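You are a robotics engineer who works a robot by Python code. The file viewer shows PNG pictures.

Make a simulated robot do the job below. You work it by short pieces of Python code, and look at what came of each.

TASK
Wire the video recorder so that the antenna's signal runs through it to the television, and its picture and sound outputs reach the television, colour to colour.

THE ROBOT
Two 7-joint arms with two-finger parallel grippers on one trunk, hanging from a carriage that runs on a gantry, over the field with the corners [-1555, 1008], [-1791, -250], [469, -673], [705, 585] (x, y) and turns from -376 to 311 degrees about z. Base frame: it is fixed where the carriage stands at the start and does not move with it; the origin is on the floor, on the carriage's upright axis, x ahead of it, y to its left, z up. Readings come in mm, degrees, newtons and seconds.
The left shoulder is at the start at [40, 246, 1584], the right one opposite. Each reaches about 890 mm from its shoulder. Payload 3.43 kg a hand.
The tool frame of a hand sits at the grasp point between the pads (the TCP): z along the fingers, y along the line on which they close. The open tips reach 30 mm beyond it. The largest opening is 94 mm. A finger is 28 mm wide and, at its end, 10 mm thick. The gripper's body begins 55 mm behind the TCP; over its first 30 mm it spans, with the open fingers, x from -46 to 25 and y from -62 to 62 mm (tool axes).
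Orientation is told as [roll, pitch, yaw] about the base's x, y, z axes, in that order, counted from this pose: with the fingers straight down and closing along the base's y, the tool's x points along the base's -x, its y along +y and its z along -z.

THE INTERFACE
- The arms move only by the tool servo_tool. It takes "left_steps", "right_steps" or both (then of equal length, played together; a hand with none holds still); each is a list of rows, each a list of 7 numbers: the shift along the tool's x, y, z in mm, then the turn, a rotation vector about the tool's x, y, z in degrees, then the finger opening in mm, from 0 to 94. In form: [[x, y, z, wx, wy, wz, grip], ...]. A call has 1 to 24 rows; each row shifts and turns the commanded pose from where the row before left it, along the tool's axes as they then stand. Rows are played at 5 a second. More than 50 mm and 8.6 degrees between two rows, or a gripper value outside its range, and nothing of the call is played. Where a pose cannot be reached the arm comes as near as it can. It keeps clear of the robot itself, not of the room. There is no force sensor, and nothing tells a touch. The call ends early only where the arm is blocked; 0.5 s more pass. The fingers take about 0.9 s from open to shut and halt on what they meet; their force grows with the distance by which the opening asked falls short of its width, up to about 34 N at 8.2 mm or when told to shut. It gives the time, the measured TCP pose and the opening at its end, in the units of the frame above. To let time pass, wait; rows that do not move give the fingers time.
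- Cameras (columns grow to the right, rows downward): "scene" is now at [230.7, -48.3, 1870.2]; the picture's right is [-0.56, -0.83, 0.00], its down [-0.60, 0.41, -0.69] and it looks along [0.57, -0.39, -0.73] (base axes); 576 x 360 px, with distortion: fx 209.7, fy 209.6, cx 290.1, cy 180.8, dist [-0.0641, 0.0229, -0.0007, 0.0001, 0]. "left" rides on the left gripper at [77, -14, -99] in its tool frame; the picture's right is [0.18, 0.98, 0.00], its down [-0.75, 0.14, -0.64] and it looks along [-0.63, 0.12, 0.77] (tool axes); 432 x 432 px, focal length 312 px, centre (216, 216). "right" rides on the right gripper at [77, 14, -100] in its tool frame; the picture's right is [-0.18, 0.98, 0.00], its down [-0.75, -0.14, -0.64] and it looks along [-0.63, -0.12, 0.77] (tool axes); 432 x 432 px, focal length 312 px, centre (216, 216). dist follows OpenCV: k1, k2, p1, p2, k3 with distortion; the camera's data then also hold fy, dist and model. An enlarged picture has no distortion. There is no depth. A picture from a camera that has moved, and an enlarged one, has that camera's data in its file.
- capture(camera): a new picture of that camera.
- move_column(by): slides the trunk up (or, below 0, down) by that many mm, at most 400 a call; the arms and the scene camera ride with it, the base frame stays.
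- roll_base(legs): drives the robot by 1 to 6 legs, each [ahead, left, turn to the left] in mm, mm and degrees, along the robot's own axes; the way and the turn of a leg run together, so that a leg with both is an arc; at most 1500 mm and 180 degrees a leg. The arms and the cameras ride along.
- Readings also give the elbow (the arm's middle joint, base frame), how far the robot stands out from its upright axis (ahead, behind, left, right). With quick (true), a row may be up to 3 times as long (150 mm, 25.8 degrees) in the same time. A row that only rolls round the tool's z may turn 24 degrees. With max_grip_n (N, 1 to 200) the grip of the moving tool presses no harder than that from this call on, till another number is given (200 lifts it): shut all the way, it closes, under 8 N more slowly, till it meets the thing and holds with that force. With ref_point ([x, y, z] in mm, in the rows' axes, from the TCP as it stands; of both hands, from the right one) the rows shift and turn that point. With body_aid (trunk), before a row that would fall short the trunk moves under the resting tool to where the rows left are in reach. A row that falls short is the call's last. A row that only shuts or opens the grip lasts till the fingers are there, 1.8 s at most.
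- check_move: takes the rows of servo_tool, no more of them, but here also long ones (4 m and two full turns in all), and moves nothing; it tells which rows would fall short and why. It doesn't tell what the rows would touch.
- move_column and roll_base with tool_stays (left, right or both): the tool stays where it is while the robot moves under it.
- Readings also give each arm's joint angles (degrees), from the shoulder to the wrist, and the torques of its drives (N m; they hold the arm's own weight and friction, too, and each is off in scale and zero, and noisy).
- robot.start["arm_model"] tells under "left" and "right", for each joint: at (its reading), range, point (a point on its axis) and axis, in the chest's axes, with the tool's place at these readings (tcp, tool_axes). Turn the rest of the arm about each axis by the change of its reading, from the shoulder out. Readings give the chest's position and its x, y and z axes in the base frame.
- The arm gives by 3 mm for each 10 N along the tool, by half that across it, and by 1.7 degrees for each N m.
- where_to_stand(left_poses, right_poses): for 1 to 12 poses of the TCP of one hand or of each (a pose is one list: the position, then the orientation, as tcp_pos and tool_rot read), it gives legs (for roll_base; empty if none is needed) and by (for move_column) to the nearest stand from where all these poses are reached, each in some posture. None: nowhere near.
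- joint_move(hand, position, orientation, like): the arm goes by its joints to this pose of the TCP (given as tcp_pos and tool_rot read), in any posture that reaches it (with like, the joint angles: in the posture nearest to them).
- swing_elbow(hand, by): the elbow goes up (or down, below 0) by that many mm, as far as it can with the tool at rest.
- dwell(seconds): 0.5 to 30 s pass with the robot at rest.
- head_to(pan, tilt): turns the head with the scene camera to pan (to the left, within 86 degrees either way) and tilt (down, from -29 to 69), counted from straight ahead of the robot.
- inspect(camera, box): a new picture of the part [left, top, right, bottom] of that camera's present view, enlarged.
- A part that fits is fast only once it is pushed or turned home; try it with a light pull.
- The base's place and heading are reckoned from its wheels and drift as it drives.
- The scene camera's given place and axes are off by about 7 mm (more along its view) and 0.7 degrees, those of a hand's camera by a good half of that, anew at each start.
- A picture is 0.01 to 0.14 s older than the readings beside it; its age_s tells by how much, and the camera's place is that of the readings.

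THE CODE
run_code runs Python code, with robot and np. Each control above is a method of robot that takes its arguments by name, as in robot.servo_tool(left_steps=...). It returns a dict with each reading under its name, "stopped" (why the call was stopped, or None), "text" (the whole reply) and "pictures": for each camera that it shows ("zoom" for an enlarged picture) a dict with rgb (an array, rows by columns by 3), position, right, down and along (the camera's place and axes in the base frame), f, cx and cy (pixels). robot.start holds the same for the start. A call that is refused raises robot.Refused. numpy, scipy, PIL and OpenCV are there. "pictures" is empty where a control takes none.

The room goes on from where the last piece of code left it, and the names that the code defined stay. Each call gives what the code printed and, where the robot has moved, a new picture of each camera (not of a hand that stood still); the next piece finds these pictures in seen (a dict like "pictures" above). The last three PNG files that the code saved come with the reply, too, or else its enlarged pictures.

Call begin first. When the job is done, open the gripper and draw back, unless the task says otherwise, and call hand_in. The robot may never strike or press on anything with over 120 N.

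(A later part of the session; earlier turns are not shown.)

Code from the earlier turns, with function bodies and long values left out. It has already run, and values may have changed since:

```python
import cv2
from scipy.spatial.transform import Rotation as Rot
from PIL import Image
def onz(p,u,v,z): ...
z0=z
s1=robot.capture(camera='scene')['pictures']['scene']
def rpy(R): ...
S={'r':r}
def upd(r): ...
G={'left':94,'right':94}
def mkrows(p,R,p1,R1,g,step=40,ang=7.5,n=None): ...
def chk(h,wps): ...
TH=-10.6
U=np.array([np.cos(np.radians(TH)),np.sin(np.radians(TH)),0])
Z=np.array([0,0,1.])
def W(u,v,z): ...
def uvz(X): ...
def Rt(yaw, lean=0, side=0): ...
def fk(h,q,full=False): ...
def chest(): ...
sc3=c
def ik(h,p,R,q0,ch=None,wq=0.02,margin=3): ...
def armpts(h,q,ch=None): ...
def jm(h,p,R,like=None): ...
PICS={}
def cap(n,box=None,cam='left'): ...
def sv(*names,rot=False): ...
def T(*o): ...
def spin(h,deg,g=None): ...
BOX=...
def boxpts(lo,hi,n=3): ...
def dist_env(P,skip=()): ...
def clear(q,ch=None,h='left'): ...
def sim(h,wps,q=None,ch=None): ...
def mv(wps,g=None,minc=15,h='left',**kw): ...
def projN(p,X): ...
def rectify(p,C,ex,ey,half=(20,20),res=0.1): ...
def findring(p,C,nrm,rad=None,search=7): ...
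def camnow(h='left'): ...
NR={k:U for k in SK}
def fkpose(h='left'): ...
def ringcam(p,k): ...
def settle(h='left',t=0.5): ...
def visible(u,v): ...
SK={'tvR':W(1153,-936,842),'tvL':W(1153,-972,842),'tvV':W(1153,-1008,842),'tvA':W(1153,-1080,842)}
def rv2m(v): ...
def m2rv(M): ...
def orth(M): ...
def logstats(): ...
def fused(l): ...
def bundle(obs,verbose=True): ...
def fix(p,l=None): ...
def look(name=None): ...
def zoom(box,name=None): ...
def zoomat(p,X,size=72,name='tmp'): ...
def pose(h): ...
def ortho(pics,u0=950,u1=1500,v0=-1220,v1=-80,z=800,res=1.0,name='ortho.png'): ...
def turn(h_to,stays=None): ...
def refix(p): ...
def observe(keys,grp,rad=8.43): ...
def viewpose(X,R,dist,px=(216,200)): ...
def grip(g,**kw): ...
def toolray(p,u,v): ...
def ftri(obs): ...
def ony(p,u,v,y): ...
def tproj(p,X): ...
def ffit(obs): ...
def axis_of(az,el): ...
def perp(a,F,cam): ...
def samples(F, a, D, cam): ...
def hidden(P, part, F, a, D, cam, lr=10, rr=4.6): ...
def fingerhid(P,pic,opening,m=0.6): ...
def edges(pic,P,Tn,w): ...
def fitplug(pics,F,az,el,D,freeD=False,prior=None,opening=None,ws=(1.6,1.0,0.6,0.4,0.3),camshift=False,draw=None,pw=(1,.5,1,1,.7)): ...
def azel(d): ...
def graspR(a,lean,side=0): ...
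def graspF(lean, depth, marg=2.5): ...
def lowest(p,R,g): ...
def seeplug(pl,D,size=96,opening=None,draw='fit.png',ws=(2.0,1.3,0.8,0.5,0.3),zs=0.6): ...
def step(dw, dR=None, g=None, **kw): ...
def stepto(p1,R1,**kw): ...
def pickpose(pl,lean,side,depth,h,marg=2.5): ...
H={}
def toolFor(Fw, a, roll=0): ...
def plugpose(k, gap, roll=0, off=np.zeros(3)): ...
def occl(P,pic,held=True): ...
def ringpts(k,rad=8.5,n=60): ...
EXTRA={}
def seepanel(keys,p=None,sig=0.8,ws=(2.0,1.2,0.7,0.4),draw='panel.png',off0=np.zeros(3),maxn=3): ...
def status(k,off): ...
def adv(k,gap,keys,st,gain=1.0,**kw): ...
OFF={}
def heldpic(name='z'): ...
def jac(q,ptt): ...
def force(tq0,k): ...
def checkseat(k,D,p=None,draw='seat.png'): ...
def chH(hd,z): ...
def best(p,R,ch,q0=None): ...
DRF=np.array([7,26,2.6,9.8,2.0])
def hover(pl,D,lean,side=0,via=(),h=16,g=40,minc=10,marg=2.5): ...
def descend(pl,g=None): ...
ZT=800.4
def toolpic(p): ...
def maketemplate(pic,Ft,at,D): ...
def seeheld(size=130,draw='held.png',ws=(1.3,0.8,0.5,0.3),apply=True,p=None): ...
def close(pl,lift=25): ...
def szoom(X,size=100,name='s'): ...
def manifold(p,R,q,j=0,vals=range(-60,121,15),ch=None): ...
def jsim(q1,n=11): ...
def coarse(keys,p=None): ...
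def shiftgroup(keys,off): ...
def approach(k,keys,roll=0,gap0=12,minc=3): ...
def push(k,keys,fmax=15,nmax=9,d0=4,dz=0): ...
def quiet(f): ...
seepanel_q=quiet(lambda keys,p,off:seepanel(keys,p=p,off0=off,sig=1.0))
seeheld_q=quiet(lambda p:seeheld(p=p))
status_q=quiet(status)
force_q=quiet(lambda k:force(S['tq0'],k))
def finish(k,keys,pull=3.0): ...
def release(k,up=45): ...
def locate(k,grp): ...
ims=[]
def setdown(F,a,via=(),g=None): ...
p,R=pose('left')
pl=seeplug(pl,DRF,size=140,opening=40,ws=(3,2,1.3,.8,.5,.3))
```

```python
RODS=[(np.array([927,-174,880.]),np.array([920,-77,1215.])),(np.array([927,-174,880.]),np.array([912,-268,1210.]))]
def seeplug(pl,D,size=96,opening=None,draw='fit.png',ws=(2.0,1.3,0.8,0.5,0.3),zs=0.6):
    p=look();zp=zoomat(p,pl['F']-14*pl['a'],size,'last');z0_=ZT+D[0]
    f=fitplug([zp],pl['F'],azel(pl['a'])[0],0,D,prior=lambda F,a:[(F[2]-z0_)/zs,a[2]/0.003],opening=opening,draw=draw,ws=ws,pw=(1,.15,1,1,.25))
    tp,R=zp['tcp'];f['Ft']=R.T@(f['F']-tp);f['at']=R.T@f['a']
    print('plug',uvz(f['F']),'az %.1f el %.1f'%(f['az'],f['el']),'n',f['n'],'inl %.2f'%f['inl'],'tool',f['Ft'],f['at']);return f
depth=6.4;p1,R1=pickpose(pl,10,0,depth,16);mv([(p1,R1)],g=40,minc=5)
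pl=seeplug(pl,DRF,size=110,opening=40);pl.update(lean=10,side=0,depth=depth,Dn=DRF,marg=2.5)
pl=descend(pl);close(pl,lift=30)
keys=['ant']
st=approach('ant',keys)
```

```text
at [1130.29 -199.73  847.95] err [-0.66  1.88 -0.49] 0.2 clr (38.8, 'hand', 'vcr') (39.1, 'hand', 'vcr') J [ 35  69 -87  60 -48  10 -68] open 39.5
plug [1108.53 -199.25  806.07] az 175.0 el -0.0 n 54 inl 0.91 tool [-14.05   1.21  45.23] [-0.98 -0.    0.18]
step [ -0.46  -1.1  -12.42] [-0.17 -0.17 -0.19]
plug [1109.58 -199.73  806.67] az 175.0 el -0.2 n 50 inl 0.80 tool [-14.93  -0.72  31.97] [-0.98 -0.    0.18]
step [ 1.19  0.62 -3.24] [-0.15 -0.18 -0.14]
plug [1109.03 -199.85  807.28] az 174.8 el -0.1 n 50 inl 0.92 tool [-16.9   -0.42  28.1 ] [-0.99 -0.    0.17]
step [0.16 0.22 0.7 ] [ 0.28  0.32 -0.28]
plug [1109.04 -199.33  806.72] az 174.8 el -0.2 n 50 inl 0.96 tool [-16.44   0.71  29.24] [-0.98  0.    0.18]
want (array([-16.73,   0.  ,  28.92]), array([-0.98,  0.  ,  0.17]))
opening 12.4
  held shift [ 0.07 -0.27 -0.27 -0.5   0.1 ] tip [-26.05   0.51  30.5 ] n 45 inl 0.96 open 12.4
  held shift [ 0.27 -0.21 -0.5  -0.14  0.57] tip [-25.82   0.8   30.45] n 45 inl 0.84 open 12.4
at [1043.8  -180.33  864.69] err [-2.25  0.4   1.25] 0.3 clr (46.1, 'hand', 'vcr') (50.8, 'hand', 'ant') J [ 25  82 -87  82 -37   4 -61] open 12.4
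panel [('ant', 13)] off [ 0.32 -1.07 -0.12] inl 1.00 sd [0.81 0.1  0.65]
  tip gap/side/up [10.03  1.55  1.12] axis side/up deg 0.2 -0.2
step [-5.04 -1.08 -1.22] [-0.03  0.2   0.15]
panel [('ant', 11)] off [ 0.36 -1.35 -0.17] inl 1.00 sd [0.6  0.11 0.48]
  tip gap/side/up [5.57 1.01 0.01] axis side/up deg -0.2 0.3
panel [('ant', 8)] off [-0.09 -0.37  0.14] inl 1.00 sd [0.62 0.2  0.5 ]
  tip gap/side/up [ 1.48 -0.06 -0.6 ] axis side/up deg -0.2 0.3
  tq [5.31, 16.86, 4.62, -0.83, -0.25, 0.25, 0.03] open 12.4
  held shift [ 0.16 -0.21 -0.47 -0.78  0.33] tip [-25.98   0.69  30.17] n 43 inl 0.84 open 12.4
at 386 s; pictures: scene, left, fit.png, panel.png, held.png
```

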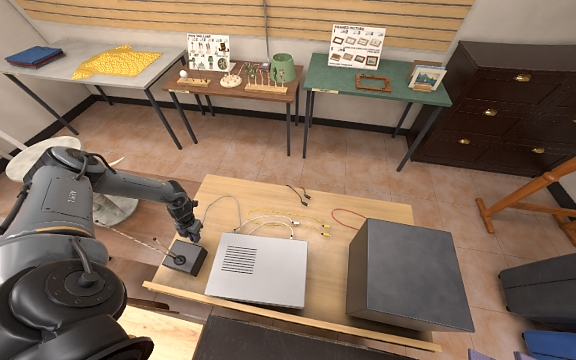

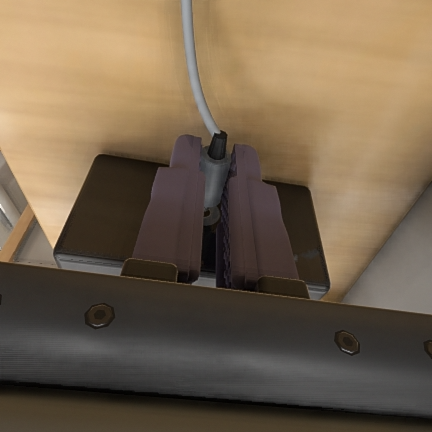

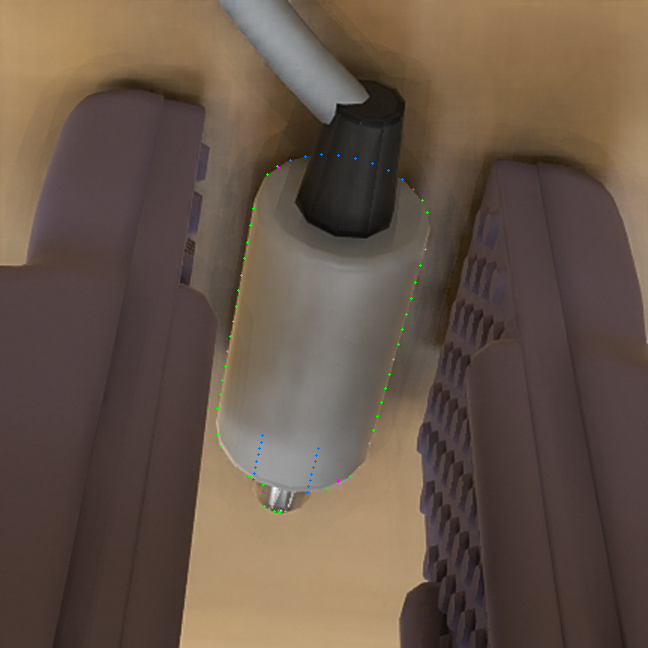

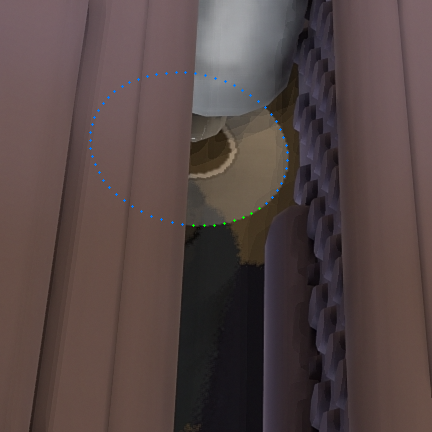

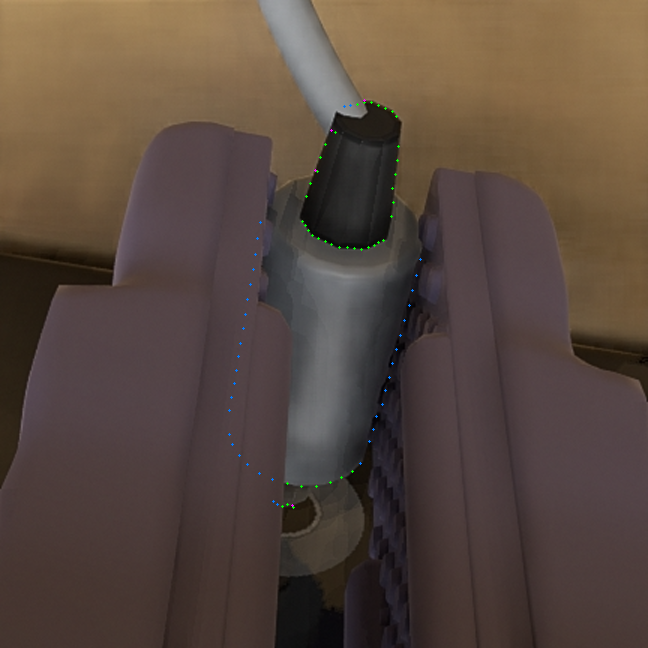

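```python
p=look();off=seepanel(['ant'],p=p,sig=0.5);ex=np.cross(Z,NR['ant'])
def addextra(name,P,Tn,p,off,w=3):
    vis=~occl(P+off,p);P,Tn=P[vis],Tn[vis];uv=projN(p,P+off);zp=zoomat(p,P.mean(0)+off,int(max(72,np.ptp(uv,axis=0).max()+30)))
    sc=zp['f']/np.linalg.norm(P.mean(0)-zp['position']);e,n,ok=edges(zp,P+off,Tn,w*sc)
    d=e-projN(zp,P+off);zz=(P+off-zp['position'])@zp['along'];P=P+(d[:,:1]*zp['right']+d[:,1:]*zp['down'])*(zz/zp['f'])[:,None]
    EXTRA[name]=(P[ok],Tn[ok]);print(name,ok.sum(),np.round((d*n).sum(1)/sc,1))
for nm,sg in (('antL',1),('antR',-1)):
    P=np.r_[SK['ant']+sg*62.5*ex-1.5*NR['ant']+np.linspace(-27,10,12)[:,None]*Z,SK['ant']-34*Z-1.5*NR['ant']+sg*np.linspace(36,58,10)[:,None]*ex]
    addextra(nm,P,np.r_[np.tile(Z,(12,1)),np.tile(ex,(10,1))],p,off)
keys=['ant','antL','antR'];OFF['ant']=off
sref=szoom(W(920,-170,850),62,'sref')
def sshift(ref,box):
    z=robot.inspect(camera='scene',box=ref['box'])['pictures']['zoom']
    l,t,r_,b=box;m=cv2.matchTemplate(z['rgb'],ref['rgb'][t:b,l:r_],cv2.TM_CCOEFF_NORMED);y,x=np.unravel_index(m.argmax(),m.shape);return x-l,y-t,round(float(m.max()),2)
def push(k,keys,fmax=13,nmax=9,d0=4,maxslide=2.5):
    st=S['st'];home=H['D'][3];o0=OFF.get(k,np.zeros(3));off=S.get('offk',{}).get(k,o0)
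    for i in range(nmax):
        d=d0 if st[0]>-home+0.3 else 2.5
        ex=np.cross(Z,NR[k]);corr=-(0.5*st[1]*ex+0.5*st[2]*Z) if (i==0 and st[0]>0) else 0
        step(-d*NR[k]+corr);S['cmd']-=d
        p=look();off=seepanel_q(keys,p,off);seeheld_q(p);st=status_q(k,off);F=force_q(k);S['st']=st;S['off']=off;S['offk']={k:off}
        print('cmd %.1f'%S['cmd'],'tip',st,'F',np.round(F,1),'slip',H['x'],'off',uvz(off))
        if (F[0]>fmax-2.5 and st[0]<-home+0.5) or F[0]>fmax+2 or abs(H['x'][3])>4.5 or abs(H['x'][0])>2.5 or np.abs(F[1:]).max()>9 or -(off-o0)@NR[k]>maxslide: break
    return st
S['st']=status('ant',off);S['tq0']=np.array(S['r']['left_joint torques'])
st=push('ant',keys,d0=3,nmax=5)
```

```text
panel [('ant', 8)] off [-0.12 -0.28  0.17] inl 1.00 sd [0.39 0.19 0.32]
antL 22 [0.5 0.4 0.4 0.4 0.4 0.3 0.3 0.4 0.5 0.5 0.5 0.5 0.1 0.1 0.1 0.1 0.1 0.1 0.1 0.1 0.1 0.1]
antR 22 [-0.5 -0.5 -0.5 -0.5 -0.5 -0.5 -0.5 -0.6 -0.6 -0.6 -0.6 -0.6  0.   0.   0.1  0.1  0.1  0.1  0.1  0.1  0.1  0. ]
  tip gap/side/up [ 1.39 -0.07 -0.33] axis side/up deg 0.1 1.0
cmd -1.5 tip [-1.75 -0.11 -0.48] F [-0.3  0.2  0.2] slip [ 0.17 -0.19 -0.44 -0.61  0.39] off [ 0.22 -0.51  0.18]
cmd -4.5 tip [-3.07 -0.75 -1.92] F [2.3 0.6 3.7] slip [ 0.22 -0.18 -0.47 -0.23  0.46] off [-0.02 -1.3   0.36]
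cmd -7.5 tip [-4.73 -1.46 -2.2 ] F [3.9 0.5 3.1] slip [ 0.34  0.03 -0.5   0.39  1.55] off [ 0.13 -2.02  0.61]
cmd -10.5 tip [-6.05 -0.65 -1.72] F [5.3 0.1 2.8] slip [ 0.17 -0.17 -0.43 -0.43  0.46] off [ 0.04 -0.48  0.99]
cmd -13.5 tip [-6.83 -0.7  -1.86] F [6.8 0.2 1.2] slip [ 0.22 -0.18 -0.48 -0.31  0.43] off [-1.88 -0.56  0.25]
at 391 s; pictures: scene, left, sref.png, panel.png, held.png
```

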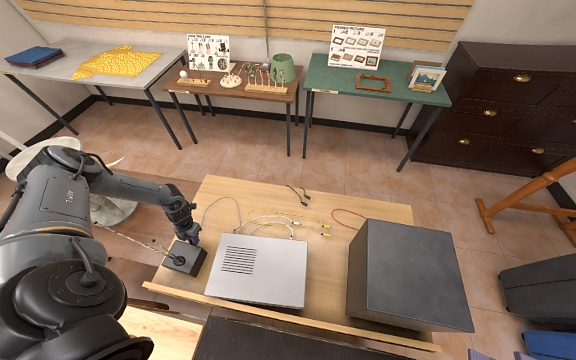

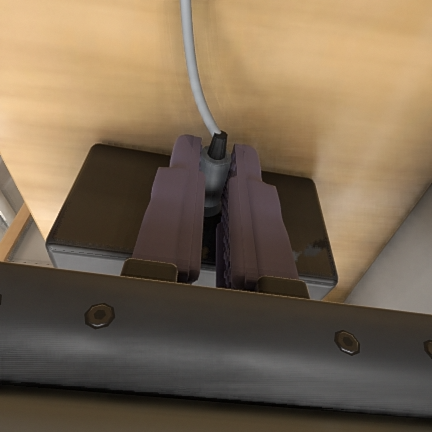

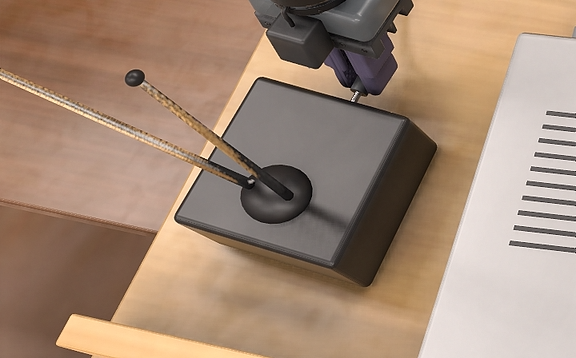

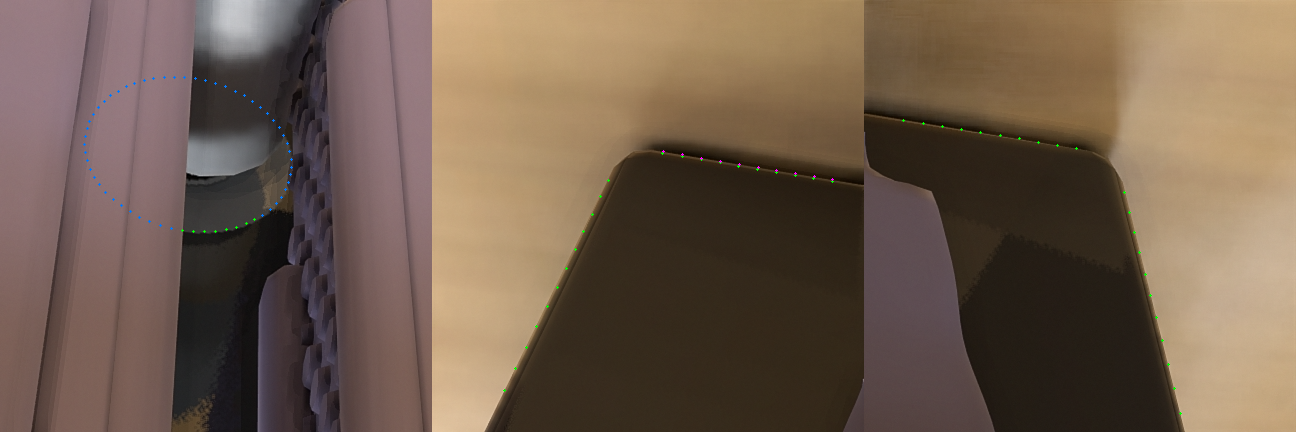

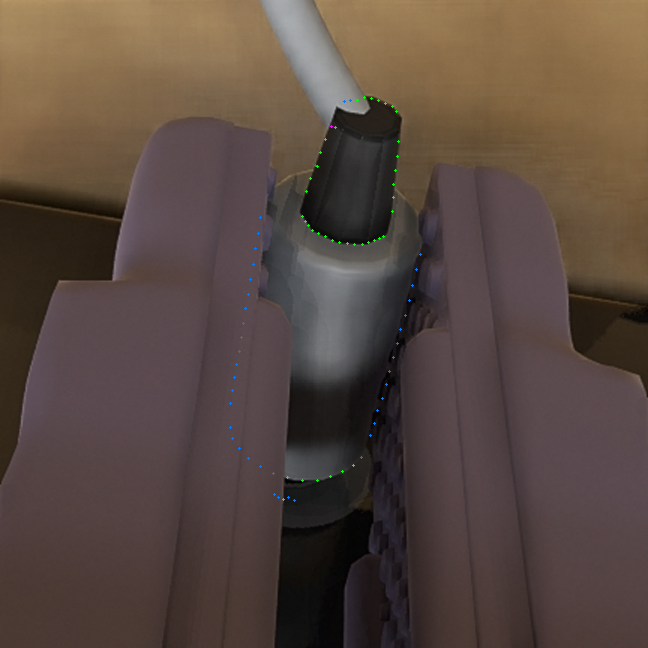

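```python
def sdiff(a,b,box):
    l,t,r_,bt=box;m=cv2.matchTemplate(b['rgb'],a['rgb'][t:bt,l:r_],cv2.TM_CCOEFF_NORMED);y,x=np.unravel_index(m.argmax(),m.shape);return int(x-l),int(y-t),round(float(m.max()),2)
z1=szoom(W(920,-170,850),62,'s');print('antenna',sdiff(sref,z1,(330,220,400,295)),'vent',sdiff(sref,z1,(500,150,560,260)))
st=push('ant',keys,d0=3,nmax=1)
z1=szoom(W(920,-170,850),62,'s');print('antenna',sdiff(sref,z1,(330,220,400,295)),'vent',sdiff(sref,z1,(500,150,560,260)))
```

```text
antenna (3, -1, 0.99) vent (4, -4, 0.99)
cmd -16.5 tip [-8.29 -0.3   0.35] F [5.7 0.1 2.5] slip [ 0.16 -0.17 -0.41 -0.45  0.4 ] off [-4.4  -0.89 -1.83]
antenna (1, 3, 0.99) vent (5, -4, 0.96)
at 393 s; pictures: scene, left, panel.png, held.png, s.png
```

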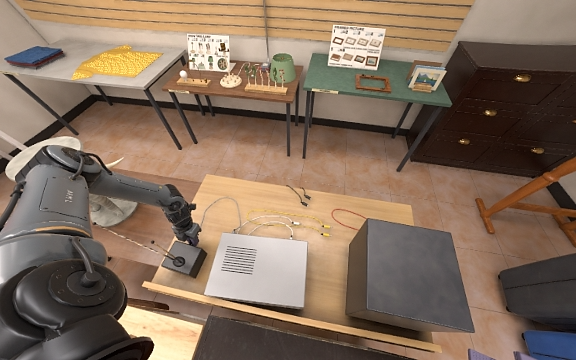

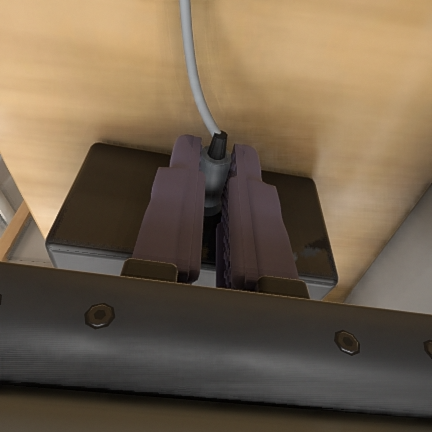

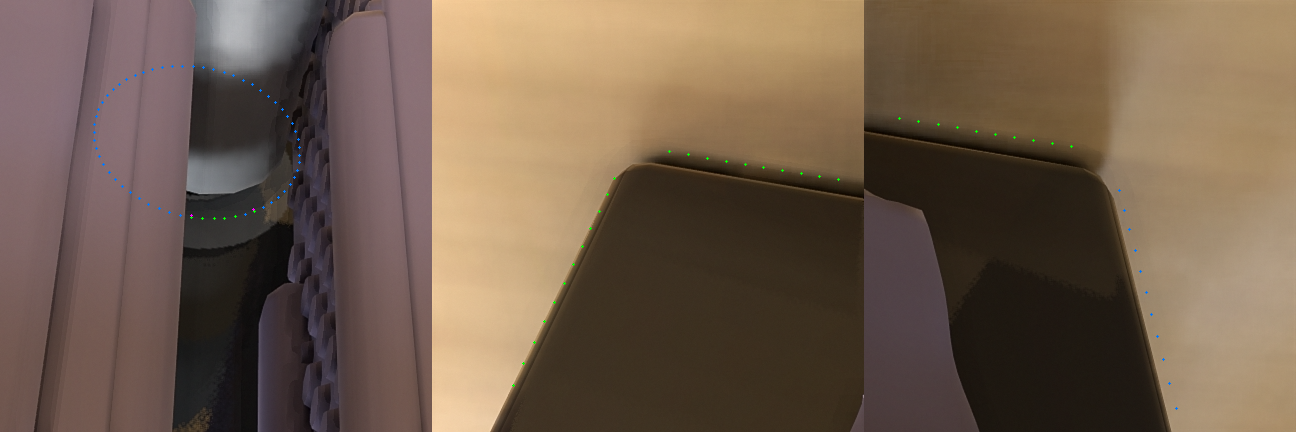

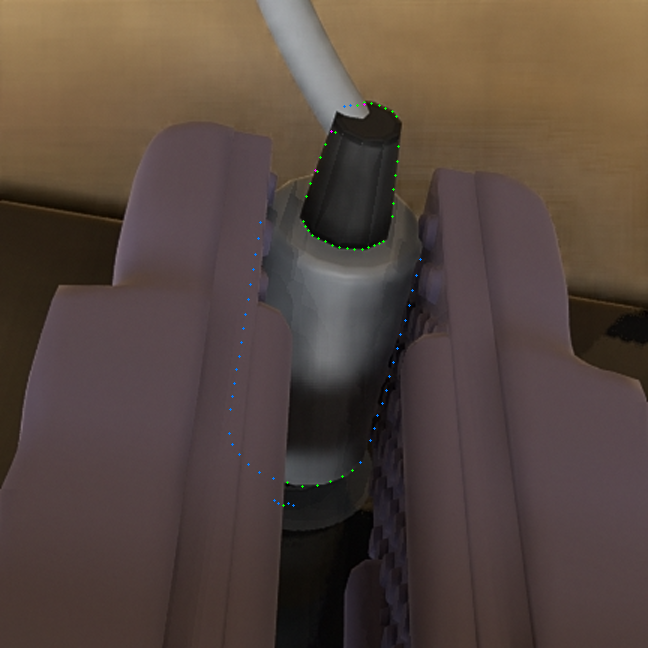

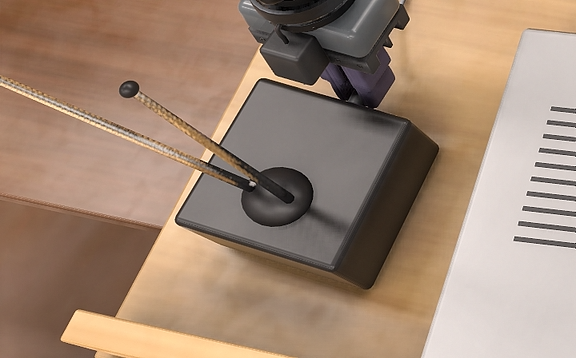

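```python
step(4.0*NR['ant']);S['cmd']+=4
p=look();off=seepanel(keys,p=p,off0=W(-6,-0.6,0),sig=0.8,ws=(2.5,1.5,.8,.4));st=status('ant',off);print(force_q('ant'))
z1=szoom(W(920,-170,850),62,'s')
q=[onz(z1,*uv,875) for uv in [(260,78),(412,121),(336,272),(175,222)]];print([uvz(a) for a in q])
print('rail',[uvz(onz(z1,*uv,875)) for uv in [(76,310),(250,356),(62,341)]],[uvz(onz(z1,*uv,850)) for uv in [(76,310),(250,356),(62,341)]])
sc=robot.capture(camera='scene')['pictures']['scene']
print('rail end',T((z1,76,310),(z0,98,306),(sc3,42,347)),'elephant top',T((s1,135,192),(sc,47,158)),'wood cab',T((s1,306,245),(sc,216,322)))
print('rod tips',T((z1,128,89),(z0,171,124),(sc3,65,265)))
```

```text
panel [('ant', 8), ('antL', 22), ('antR', 22)] off [-4.73 -0.28 -0.26] inl 0.81 sd [0.05 0.03 0.07]
  tip gap/side/up [-7.19 -0.74 -1.9 ] axis side/up deg -0.1 0.3
[2.74 0.8  1.91]
[array([ 981.51, -122.35,  875.  ]), array([ 972.06, -249.8 ,  875.  ]), array([ 864.74, -241.7 ,  875.  ]), array([ 874.45, -114.49,  875.  ])]
rail [array([810.15, -78.72, 875.  ]), array([ 806.02, -209.02,  875.  ]), array([791.27, -80.57, 875.  ])] [array([811.  , -62.02, 850.  ]), array([ 806.76, -196.16,  850.  ]), array([791.57, -63.92, 850.  ])]
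rail end (array([806.25, -56.93, 852.52]), array([7.38, 0.77, 7.79])) elephant top (array([1136.21,  432.63, 1104.56]), array([0.55, 0.55])) wood cab (array([ 730.12, -334.13,  677.  ]), array([5.31, 5.31]))
rod tips (array([ 892.13, -259.27, 1197.43]), array([3.76, 1.65, 2.24]))
at 394 s; pictures: scene, panel.png, s.png
```

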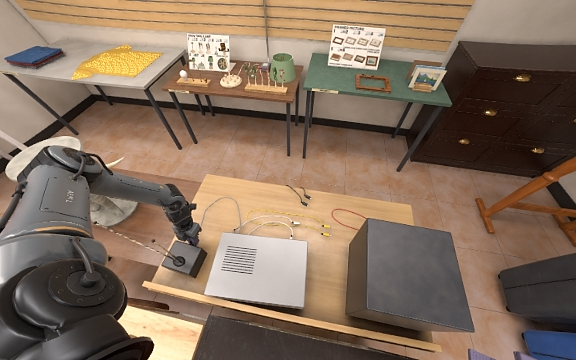

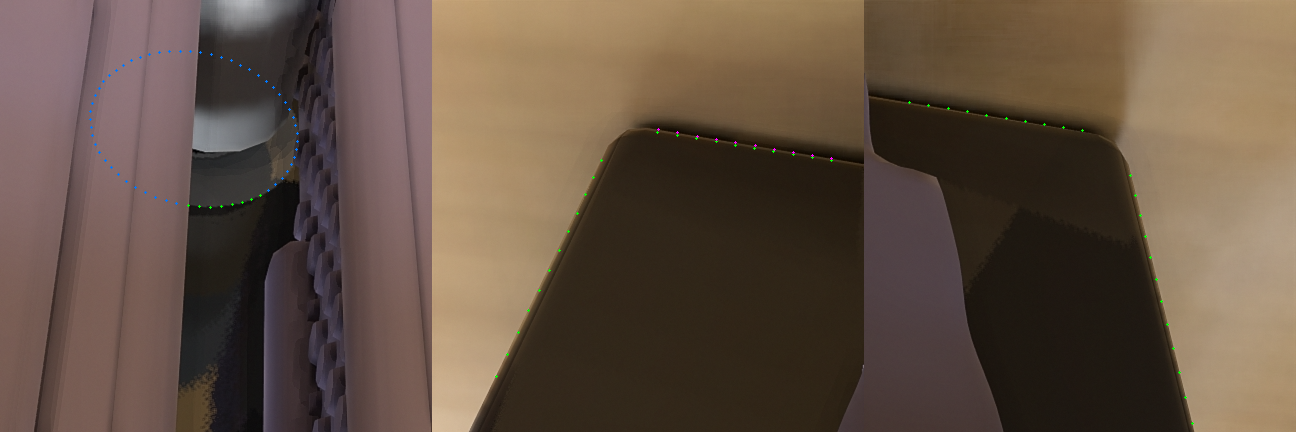

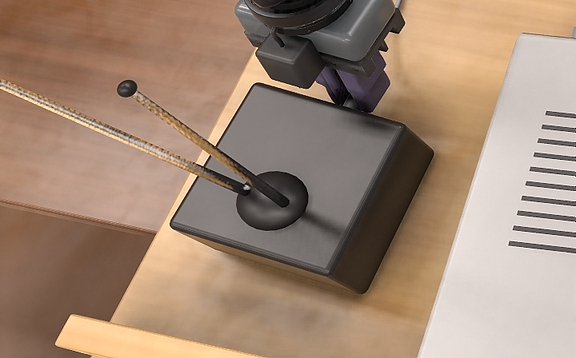

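```python
SK['ant']=SK['ant']+W(-4.7,-0.3,0);OFF['ant']=np.zeros(3)
for k in ('antL','antR'): EXTRA[k]=(EXTRA[k][0]+W(-4.7,-0.3,0),EXTRA[k][1])
BOX['ant']=([885,-243,790],[1003,-110,876]);BOX['rail']=([795,-1200,790],[835,-40,858]);BOX['vcr']=([830,-668,790],[1094,-300,894])
BOX['eleph']=([980,280,700],[1300,600,1120]);BOX['dark']=([300,-1170,0],[790,-440,862])
RODS=[(np.array([925,-172,880.]),np.array([920,-70,1215.])),(np.array([925,-172,880.]),np.array([908,-258,1210.]))]
def chS(u,v,hd,z): return W(u,v,z),Rot.from_euler('z',hd+TH,degrees=True).as_matrix()
aB=NR['ant'];RB=graspR(aB,30);back=SK['ant']-109*aB;back[2]=852
pB=back-RB@np.array([-14,0,30.]);print(uvz(pB))
pL,RL=plugpose('ant',-7)
def best2(h,p,R,ch,seeds):
    out=[]
    for q_ in seeds:
        q,e=ik(h,p,R,q_,ch,wq=0.01,margin=8)
        if e<1: out.append((clear(q,ch,h),np.round(q).astype(int).tolist()))
    return out
def armclear(h,q,ch):
    A=armpts(h,q,ch);P=np.r_[np.linspace(A[0],A[1],12),np.linspace(A[1],A[2],12),np.linspace(A[2],A[3],4)];d,nm=dist_env(P);return round(float(d.min()-55)),nm[d.argmin()]
for v,hd,zc in [(-572,-35,1450),(-572,0,1400),(-400,-10,1450),(-350,-20,1450),(-300,-20,1450),(-300,-35,1450),(-250,-35,1450),(-350,-20,1520)]:
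    ch=chS(575,v,hd,zc);print(v,hd,zc)
    for h,p_,R_,seeds in (('left',pL,RL,([30,80,-90,70,-40,10,-60],[70,50,-110,70,-60,10,-60])),('right',pB,RB,([30,10,-10,60,0,-40,0],[40,30,-50,60,-30,-20,0]))):
        b=best2(h,p_,R_,ch,seeds);print('   ',h,[(q,armclear(h,q,ch)) for c,q in b])
```

```text
[ 862.78 -168.95  870.98]
-572 -35 1450
    left [([26, 84, -93, 87, -32, 3, -58], (76, 'rod')), ([52, 83, -122, 87, -28, 4, -55], (83, 'rod'))]
    right []
-572 0 1400
    left [([62, 46, -96, 68, -68, -5, -73], (-1, 'rod')), ([72, 45, -114, 70, -60, 3, -66], (10, 'rod'))]
    right []
-400 -10 1450
    left [([54, 41, -93, 75, -64, -13, -54], (-11, 'rod')), ([63, 39, -110, 77, -56, -5, -47], (8, 'rod'))]
    right []
-350 -20 1450
    left [([49, 48, -90, 83, -62, -15, -45], (21, 'rod')), ([61, 47, -109, 85, -54, -8, -38], (40, 'rod'))]
    right []
-300 -20 1450
    left [([51, 42, -90, 81, -64, -16, -40], (35, 'rod')), ([61, 40, -108, 82, -56, -9, -34], (45, 'rod'))]
    right [([8, -15, -94, 62, 47, -62, 34], (97, 'rod')), ([13, -14, -99, 64, 41, -67, 45], (96, 'rod'))]
-300 -35 1450
    left [([40, 60, -86, 93, -55, -16, -34], (63, 'rod')), ([57, 59, -110, 95, -47, -11, -28], (79, 'rod'))]
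    right []
-250 -35 1450
    left [([43, 54, -86, 90, -59, -17, -30], (73, 'rod')), ([57, 53, -107, 92, -50, -11, -24], (82, 'rod'))]
    right [([0, -12, -88, 67, 45, -53, 14], (98, 'rod')), ([5, -11, -94, 68, 41, -58, 24], (100, 'rod'))]
-350 -20 1520
    left [([45, 40, -92, 68, -54, -12, -52], (24, 'rod')), ([53, 39, -109, 70, -47, -5, -44], (38, 'rod'))]
    right []
at 394 s; pictures: none, as the robot has not moved
```

```python
for v,hd,zc in [(-250,-30,1450),(-200,-35,1450),(-150,-35,1450),(-150,-45,1450),(-100,-40,1450),(-200,-35,1400)]:
    ch=chS(575,v,hd,zc);print(v,hd,zc)
    b=best2('left',pL,RL,ch,([30,80,-90,70,-40,10,-60],[70,50,-110,70,-60,10,-60]));print('    left',[(q,armclear('left',q,ch)) for c,q in b])
    for az,le in ((-4,30),(-4,45),(15,35)):
        R_=graspR(axis_of(az,0),le);p_=back-R_@np.array([-14,0,30.])
        b=best2('right',p_,R_,ch,([30,10,-10,60,0,-40,0],[10,0,-70,60,30,-40,0]));print('    right',az,le,[(q,armclear('right',q,ch)) for c,q in b])
```

```text
-250 -30 1450
    left [([47, 48, -88, 86, -62, -17, -32], (64, 'rod')), ([59, 46, -107, 88, -54, -11, -26], (73, 'rod'))]
    right -4 30 [([1, -11, -87, 69, 48, -54, 15], (97, 'rod')), ([3, -11, -89, 69, 47, -56, 19], (95, 'rod'))]
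    right -4 45 [([-17, -15, -67, 65, 46, -17, -5], (98, 'rail')), ([-9, -12, -81, 64, 51, -27, 8], (105, 'rail'))]
    right 15 35 [([-10, -6, -69, 78, 31, -41, -9], (100, 'rod')), ([-3, -3, -77, 78, 31, -45, 2], (98, 'rod'))]
-200 -35 1450
    left [([46, 47, -87, 86, -62, -18, -27], (78, 'rod')), ([58, 46, -105, 88, -54, -11, -21], (83, 'rod'))]
    right -4 30 [([0, -6, -83, 76, 43, -54, 10], (96, 'rod')), ([-4, -7, -78, 76, 45, -50, 3], (95, 'rod'))]
    right -4 45 [([-17, -8, -66, 74, 40, -21, -7], (101, 'rail')), ([-7, -5, -80, 73, 46, -30, 6], (104, 'rail'))]
    right 15 35 [([-11, -2, -65, 84, 23, -43, -11], (101, 'rod')), ([-3, 2, -74, 84, 22, -46, 2], (101, 'rod'))]
-150 -35 1450
    left [([49, 39, -87, 81, -64, -17, -25], (79, 'rod')), ([58, 39, -104, 82, -56, -10, -18], (82, 'rod'))]
    right -4 30 [([-1, 0, -77, 83, 39, -54, 8], (97, 'rod')), ([-4, -1, -73, 83, 40, -52, 3], (95, 'rod'))]
    right -4 45 [([-18, -4, -60, 81, 35, -23, -8], (102, 'rail')), ([-6, 2, -77, 80, 42, -32, 7], (102, 'rail'))]
    right 15 35 [([-9, 4, -61, 89, 16, -45, -6], (100, 'rod')), ([-3, 7, -69, 89, 15, -47, 4], (102, 'rod'))]
-150 -45 1450
    left [([43, 52, -85, 90, -59, -18, -20], (81, 'rod')), ([56, 51, -105, 91, -51, -12, -14], (81, 'rod'))]
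    right -4 30 [([-6, -5, -73, 80, 36, -50, -4], (93, 'rod')), ([-4, -4, -76, 80, 35, -51, 1], (97, 'rod'))]
    right -4 45 [([-18, -5, -61, 79, 29, -23, -13], (100, 'rail')), ([-5, 0, -79, 78, 36, -31, 5], (102, 'rail'))]
    right 15 35 [([-8, 0, -63, 85, 11, -45, -10], (95, 'rod')), ([-2, 4, -71, 85, 9, -46, 2], (105, 'rod'))]
-100 -40 1450
    left [([49, 38, -86, 79, -64, -17, -21], (81, 'rod')), ([58, 38, -102, 81, -56, -10, -15], (82, 'rod'))]
    right -4 30 [([3, 5, -76, 87, 28, -56, 14], (94, 'rod')), ([-3, 3, -69, 87, 31, -53, 3], (94, 'rod'))]
    right -4 45 [([-18, 0, -55, 85, 26, -26, -10], (99, 'rail')), ([-4, 7, -74, 84, 33, -33, 8], (99, 'rail'))]
    right 15 35 [([-9, 5, -54, 90, 5, -46, -6], (98, 'rod')), ([-1, 10, -64, 91, 4, -46, 6], (97, 'rod'))]
-200 -35 1400
    left [([50, 51, -86, 95, -67, -17, -21], (80, 'rod')), ([63, 50, -105, 97, -58, -11, -16], (79, 'rod'))]
    right -4 30 [([10, -3, -94, 86, 48, -67, 17], (96, 'rod')), ([-3, -7, -82, 84, 55, -58, -5], (99, 'rod'))]
    right -4 45 [([-9, -4, -80, 83, 51, -34, -3], (102, 'rail')), ([-7, -3, -82, 83, 52, -36, -1], (101, 'rail'))]
    right 15 35 [([-4, 3, -75, 93, 28, -53, -4], (104, 'rod')), ([-2, 3, -76, 93, 27, -54, -1], (97, 'rod'))]
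at 394 s; pictures: none, as the robot has not moved
```

```python
step(2.5*NR['ant']);grip(22);Hant=dict(H);H['D']=None;step(10*Z);step(40*Z+12*U)
mv([(W(1130,-180,960),Rt(-180,0))],g=40);p=look();zoomat(p,SK['ant']+15*NR['ant'],110,'z');sv('z')
mv([(W(1170,-220,1160),Rt(-180,15))])
r=upd(robot.move_column(by=150));print(armpts('left',r['left_joint angles']),armpts('right',r['right_joint angles']))
```

```text
at [1129.4  -178.71  960.32] err [-0.6   1.29  0.32] 0.4 clr (111.2, 'hand', 'vcr') (130.6, 'fore', 'rod') J [ 30  93 -79  89 -41   3 -57] open 39.7
at [1172.06 -218.47 1157.48] err [ 2.06  1.53 -2.52] 0.2 clr (160.3, 'fore', 'rod') (189.3, 'wrist', 'rod') J [ 43 112 -67 112 -53  -2 -50] open 39.7
[[ 746.71 -389.79 1601.1 ]
 [ 880.21  -87.22 1681.19]
 [1106.77 -216.63 1567.24]
 [1124.44 -219.36 1491.1 ]
 [1172.97 -219.3  1307.4 ]] [[  467.71  -795.52  1601.1 ]
 [  417.2  -1130.15  1566.36]
 [  700.98 -1152.26  1571.02]
 [  756.38 -1144.88  1516.29]
 [  796.62  -961.32  1488.25]]
at 403 s; pictures: scene, right, left, z.png
```

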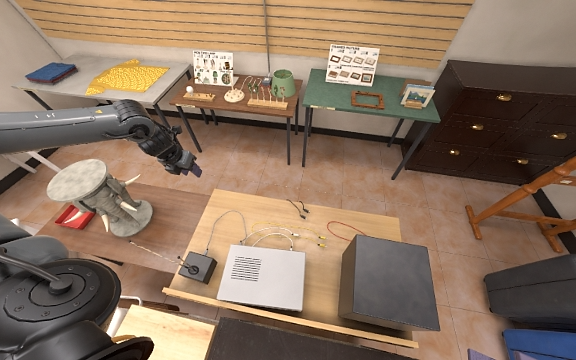

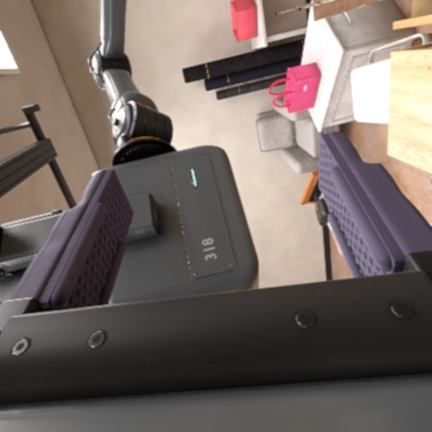

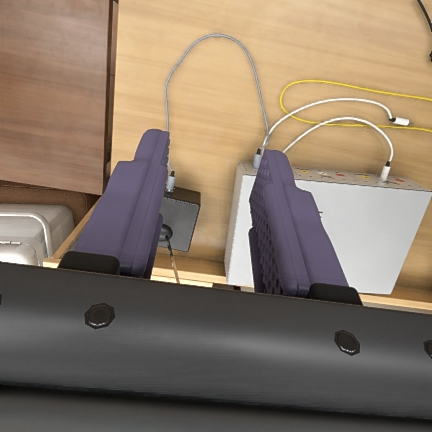

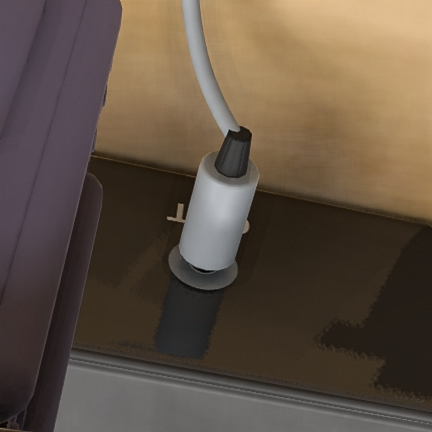

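```python
def driveto(u,v,hd=None):
    x,y,h=S['r']['robot x, y, heading'];cp=np.array(S['r']['chest position']);d=W(u,v,0)-cp;hr=np.radians(h)
    r=upd(robot.roll_base(legs=[[float(d[0]*np.cos(hr)+d[1]*np.sin(hr)),float(-d[0]*np.sin(hr)+d[1]*np.cos(hr)),0]]))
    print(r['stopped'],uvz(np.array(r['chest position'])),r['robot x, y, heading']);return r
driveto(575,-170)
pj,Rj=W(1180,-170,1200),Rt(-184,-5)
q,e=ik('left',pj,Rj,[58,50,-100,85,-55,-10,-20]);print(q,e);jsim(q,7)
```

```text
None [ 572.86 -167.38 1600.5 ] [532.5, -265.6, -45.4]
[ 78.04  49.32 -95.76  82.05 -76.16  -1.05 -26.95] 0.00504098257682082
[1172.  182. 1307.] [ 0.26 -0.   -0.97] (236.1, 'hand', 'eleph')
[1178.  133. 1261.] [ 0.17 -0.07 -0.98] (203.4, 'hand', 'eleph')
[1181.   75. 1225.] [ 0.08 -0.12 -0.99] (204.5, 'hand', 'eleph')
[1182.   12. 1201.] [-0.   -0.13 -0.99] (224.7, 'hand', 'rod')
[1182.  -51. 1190.] [-0.06 -0.11 -0.99] (217.7, 'hand', 'rod')
[1181. -113. 1189.] [-0.09 -0.07 -0.99] (218.2, 'hand', 'rod')
[1180. -170. 1200.] [-0.09 -0.   -1.  ] (230.5, 'hand', 'rod')
at 405 s; pictures: scene, right, left
```

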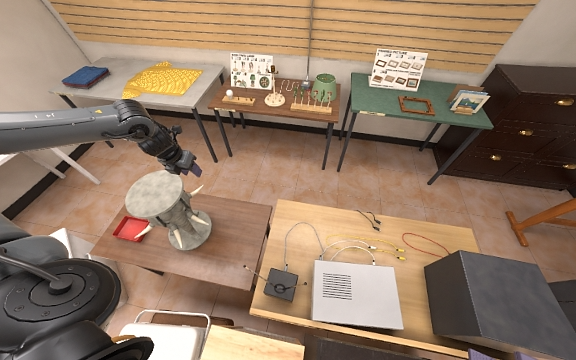

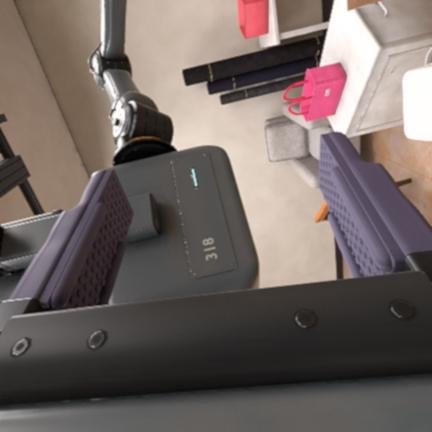

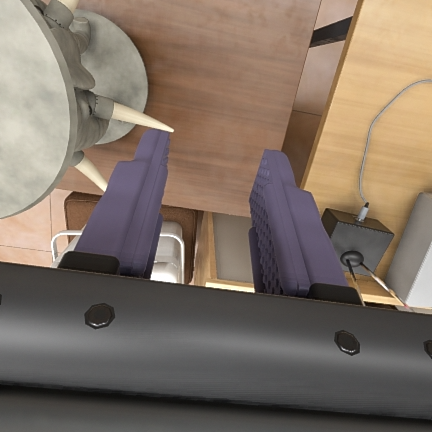

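```python
r=jm('left',pj,Rj,q)
def jsim(q1,n=11,h='left'):
    q0=np.array(S['r'][h+'_joint angles']);cp,cR=chest()
    for t in np.linspace(0,1,n):
        q=q0+(q1-q0)*t;p,R=fk(h,q);print(np.round(uvz(cp+cR@p)),uvz(cR@R[:,2]),clear(q,None,h))
RB=graspR(axis_of(-4,0),40);pB=back-RB@np.array([-14,0,30.])
pj,Rj=W(720,-480,1180),graspR(axis_of(-15,0),50)
q,e=ik('right',pj,Rj,[0,20,-50,90,20,-40,0]);print(q,e);jsim(q,7,'right')
```

```text
left jm None [1180.21 -169.22 1200.01] err [0.35 0.72 0.01] 0.2 J [76.8, 49.3, -94.5, 81.6, -76.1, -1.8, -27.4] t 408.2
[-26.84  51.62 -43.73 134.42  29.49 -37.56  20.  ] 0.011490361541245196
[ 794. -558. 1488.] [ 0.21  0.97 -0.15] (428.2, 'wrist', 'tv')
[ 828. -512. 1411.] [ 0.37  0.92 -0.16] (355.5, 'hand', 'rod')
[ 851. -471. 1357.] [ 0.57  0.81 -0.12] (282.7, 'hand', 'rod')
[ 862. -450. 1317.] [ 0.78  0.61 -0.11] (230.3, 'hand', 'rod')
[ 850. -452. 1279.] [ 0.93  0.33 -0.17] (205.5, 'hand', 'rod')
[ 806. -468. 1232.] [ 0.93  0.03 -0.37] (210.2, 'hand', 'rod')
[ 720. -480. 1180.] [ 0.74 -0.2  -0.64] (245.9, 'hand', 'rod')
at 408 s; pictures: scene, left
```

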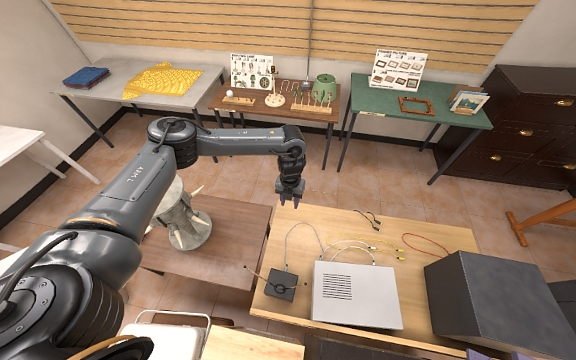

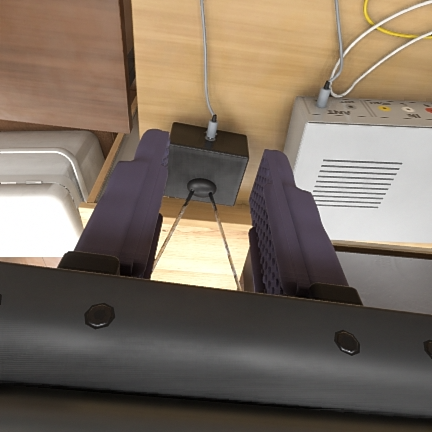

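```python
r=jm('right',pj,Rj,q)
cp,cR=chest();ch=(cp-150*Z,cR)
print(clear(r['left_joint angles'],ch),clear(r['right_joint angles'],ch,'right'))
if min(clear(r['left_joint angles'],ch)[0],clear(r['right_joint angles'],ch,'right')[0])>50:
    r=upd(robot.move_column(by=-150))
    p=look('q0');zoomat(p,SK['ant']-40*U,170,'q0z');sv('q0z')
    print(armpts('left',r['left_joint angles']),armpts('right',r['right_joint angles']))
```

```text
right jm None [ 719.3  -480.18 1179.6 ] err [-0.72 -0.05 -0.4 ] 0.3 J [-27.8, 50.9, -42.8, 135.2, 29.6, -38.1, 18.6] t 412.5
(170.0, 'upper', 'rod') (155.2, 'hand', 'dark')
[[ 743.94   12.83 1452.7 ]
 [1074.37   72.76 1397.78]
 [1203.45 -168.04 1317.74]
 [1195.27 -168.93 1239.95]
 [1178.95 -169.63 1050.65]] [[ 464.26 -392.43 1452.7 ]
 [ 251.64 -549.63 1238.65]
 [ 500.38 -436.75 1158.46]
 [ 578.32 -441.58 1153.76]
 [ 718.77 -479.78 1031.63]]
at 416 s; pictures: scene, right, left, q0z.png
```

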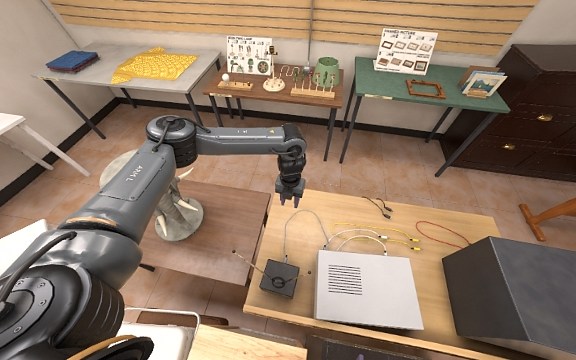

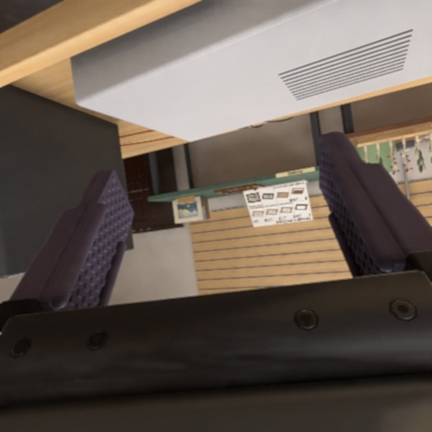

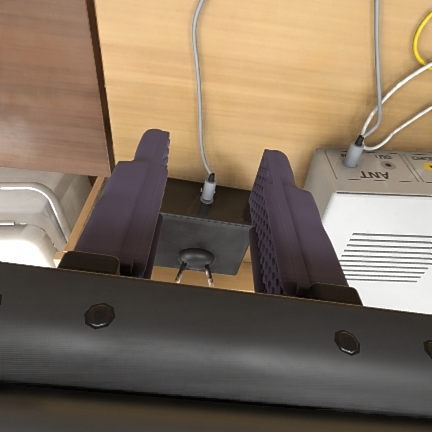

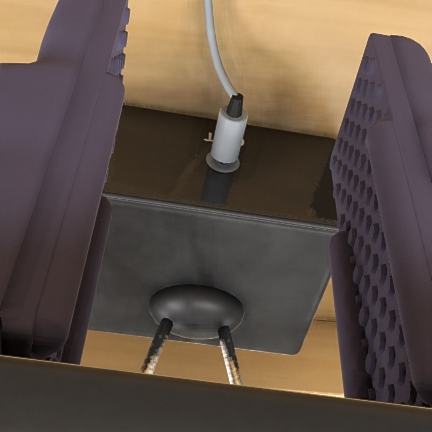

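```python
p=PICS['q0z']
print('ring pred',projN(p,SK['ant']),'ring on plane z',uvz(onz(p,222.5,163,SK['ant'][2])),uvz(SK['ant']))
print('front top',[uvz(onz(p,*uv,875)) for uv in [(108,195),(333,227)]],'back top',[uvz(onz(p,*uv,875)) for uv in [(90,331),(296,355)]],'dome',uvz(onz(p,197,312,880)))
grip(94);p=look('q1');o=seepanel(['aO','iV','iL'],p=p,sig=4,ws=(6,4,2.5,1.5,.8,.4))
```

```text
ring pred [222.33 160.45] ring on plane z [ 996.89 -178.7   838.09] [ 998.57 -178.45  838.09]
front top [array([1003.13, -126.53,  875.  ]), array([ 995.87, -232.85,  875.  ])] back top [array([ 897.43, -116.34,  875.  ]), array([ 890.46, -232.26,  875.  ])] dome [ 928.62 -173.36  880.  ]
panel [('aO', 31), ('iV', 12)] off [-0.69  0.28 -4.04] inl 0.37 sd [0.66 0.55 0.92]
at 418 s; pictures: scene, left, panel.png
```

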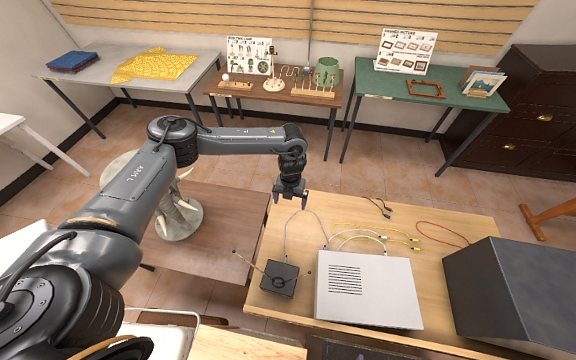

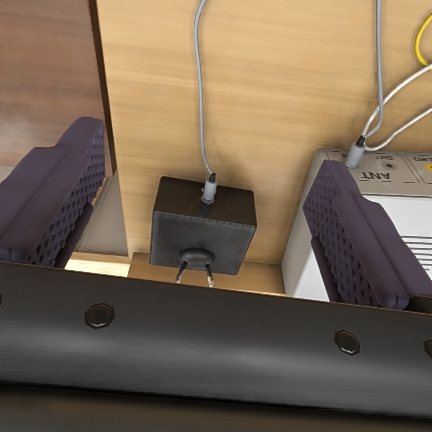

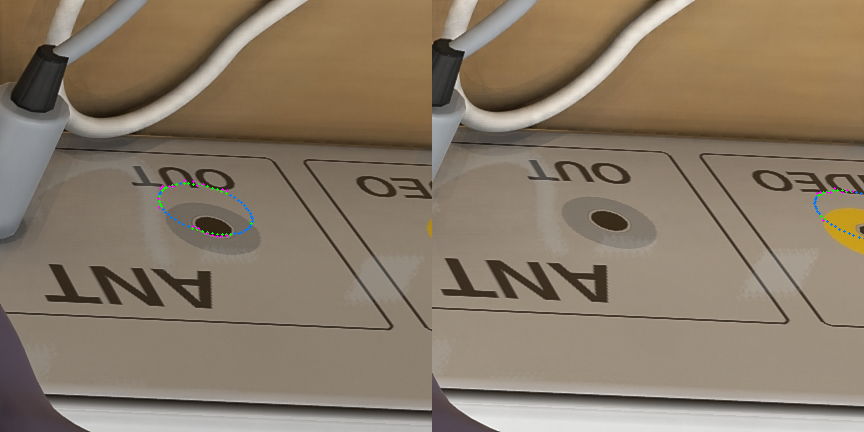

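```python
SK['ant']=SK['ant']+W(-1.7,-0.2,0)
for k in ('antL','antR'): EXTRA[k]=(EXTRA[k][0]+W(-1.7,-0.2,0),EXTRA[k][1])
back=W(892,-171,854);BOX['ant']=([888,-243,790],[1002,-110,877])
pB=back-RB@np.array([-14,0,30.]);print(uvz(pB))
wps=[(W(730,-250,1020),graspR(axis_of(-4,0),45)),(pB-70*U+85*Z,RB),(pB-22*U+35*Z,RB)]
r=mv(wps,g=50,h='right',step=25,minc=20)
print(armpts('right',S['r']['right_joint angles']))
z=szoom(W(880,-170,870),75)
```

```text
[ 862.06 -168.91  867.98]
at [ 838.75 -166.55  902.5 ] err [-1.31  2.35 -0.48] 0.3 clr (70.6, 'hand', 'rail') (81.9, 'hand', 'dark') J [-23  -6 -61  90  42 -31 -18] open 50.1
[[ 465.79 -392.96 1452.3 ]
 [ 403.64 -277.44 1138.41]
 [ 645.89 -141.7  1075.74]
 [ 717.14 -159.46 1048.76]
 [ 839.28 -167.96  903.47]]
at 422 s; pictures: scene, right, s.png
```

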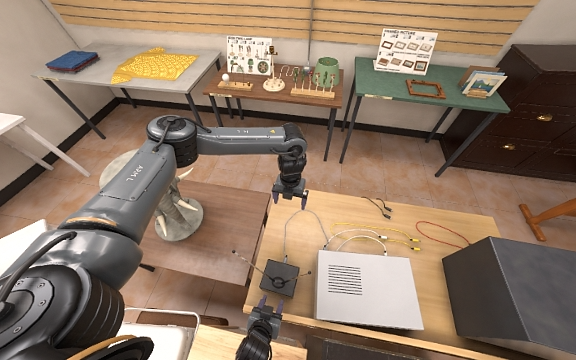

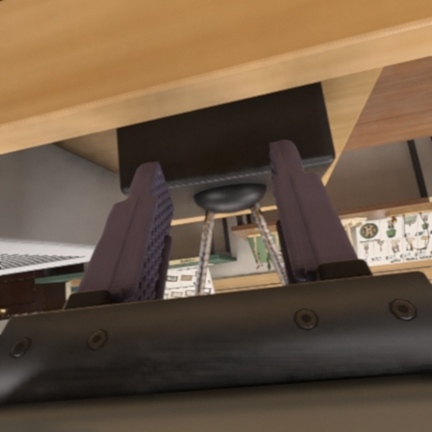

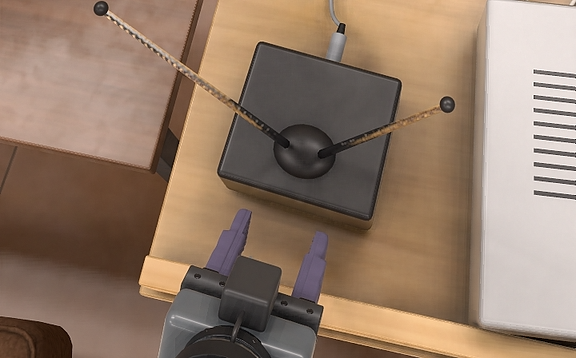

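```python
r=mv([(pB-12*U+15*Z,RB),(pB-7*U,RB)],h='right',step=10,minc=10)
def rstep(dw):
    p,R=pose('right');r=upd(robot.servo_tool(right_steps=mkrows(p,R,p+dw,R,G['right'],10)));r=upd(robot.dwell(seconds=0.5))
    p,R=fkpose('right');print('right corner',uvz(p+R@np.array([-14,0,30.])),r['right_joint torques']);return r
rstep(0*U)
p=look();a0=zoomat(p,W(930,-172,877),150,'a0')
for i in range(3):
    rstep(2.5*NR['ant']);p=look();a1=zoomat(p,W(930,-172,877),150,'a1');print(sdiff(a0,a1,(150,170,290,260)))
z=szoom(W(880,-170,870),62);sv('a1')
```

```text
at [ 856.26 -170.4   868.5 ] err [ 1.19 -1.49  0.52] 0.3 clr (35.4, 'hand', 'rail') (46.8, 'hand', 'dark') J [-20  -8 -58  81  37 -28 -14] open 50.1
right corner [ 885.8  -173.44  855.75] [-1.16, -8.38, -2.22, 7.88, -0.41, 0.65, 0.02]
right corner [ 887.01 -173.25  854.93] [-0.26, -9.66, -2.31, 8.43, -0.57, 0.88, 0.01]
(0, 0, 0.97)
right corner [ 885.4  -172.68  853.77] [1.55, -10.31, -2.03, 9.11, -0.8, 1.28, -0.07]
(0, 2, 0.97)
right corner [ 887.9  -172.35  854.16] [2.43, -10.77, -1.88, 9.42, -0.83, 1.48, -0.02]
(-1, 0, 0.97)
at 430 s; pictures: scene, right, s.png, a1.png
```

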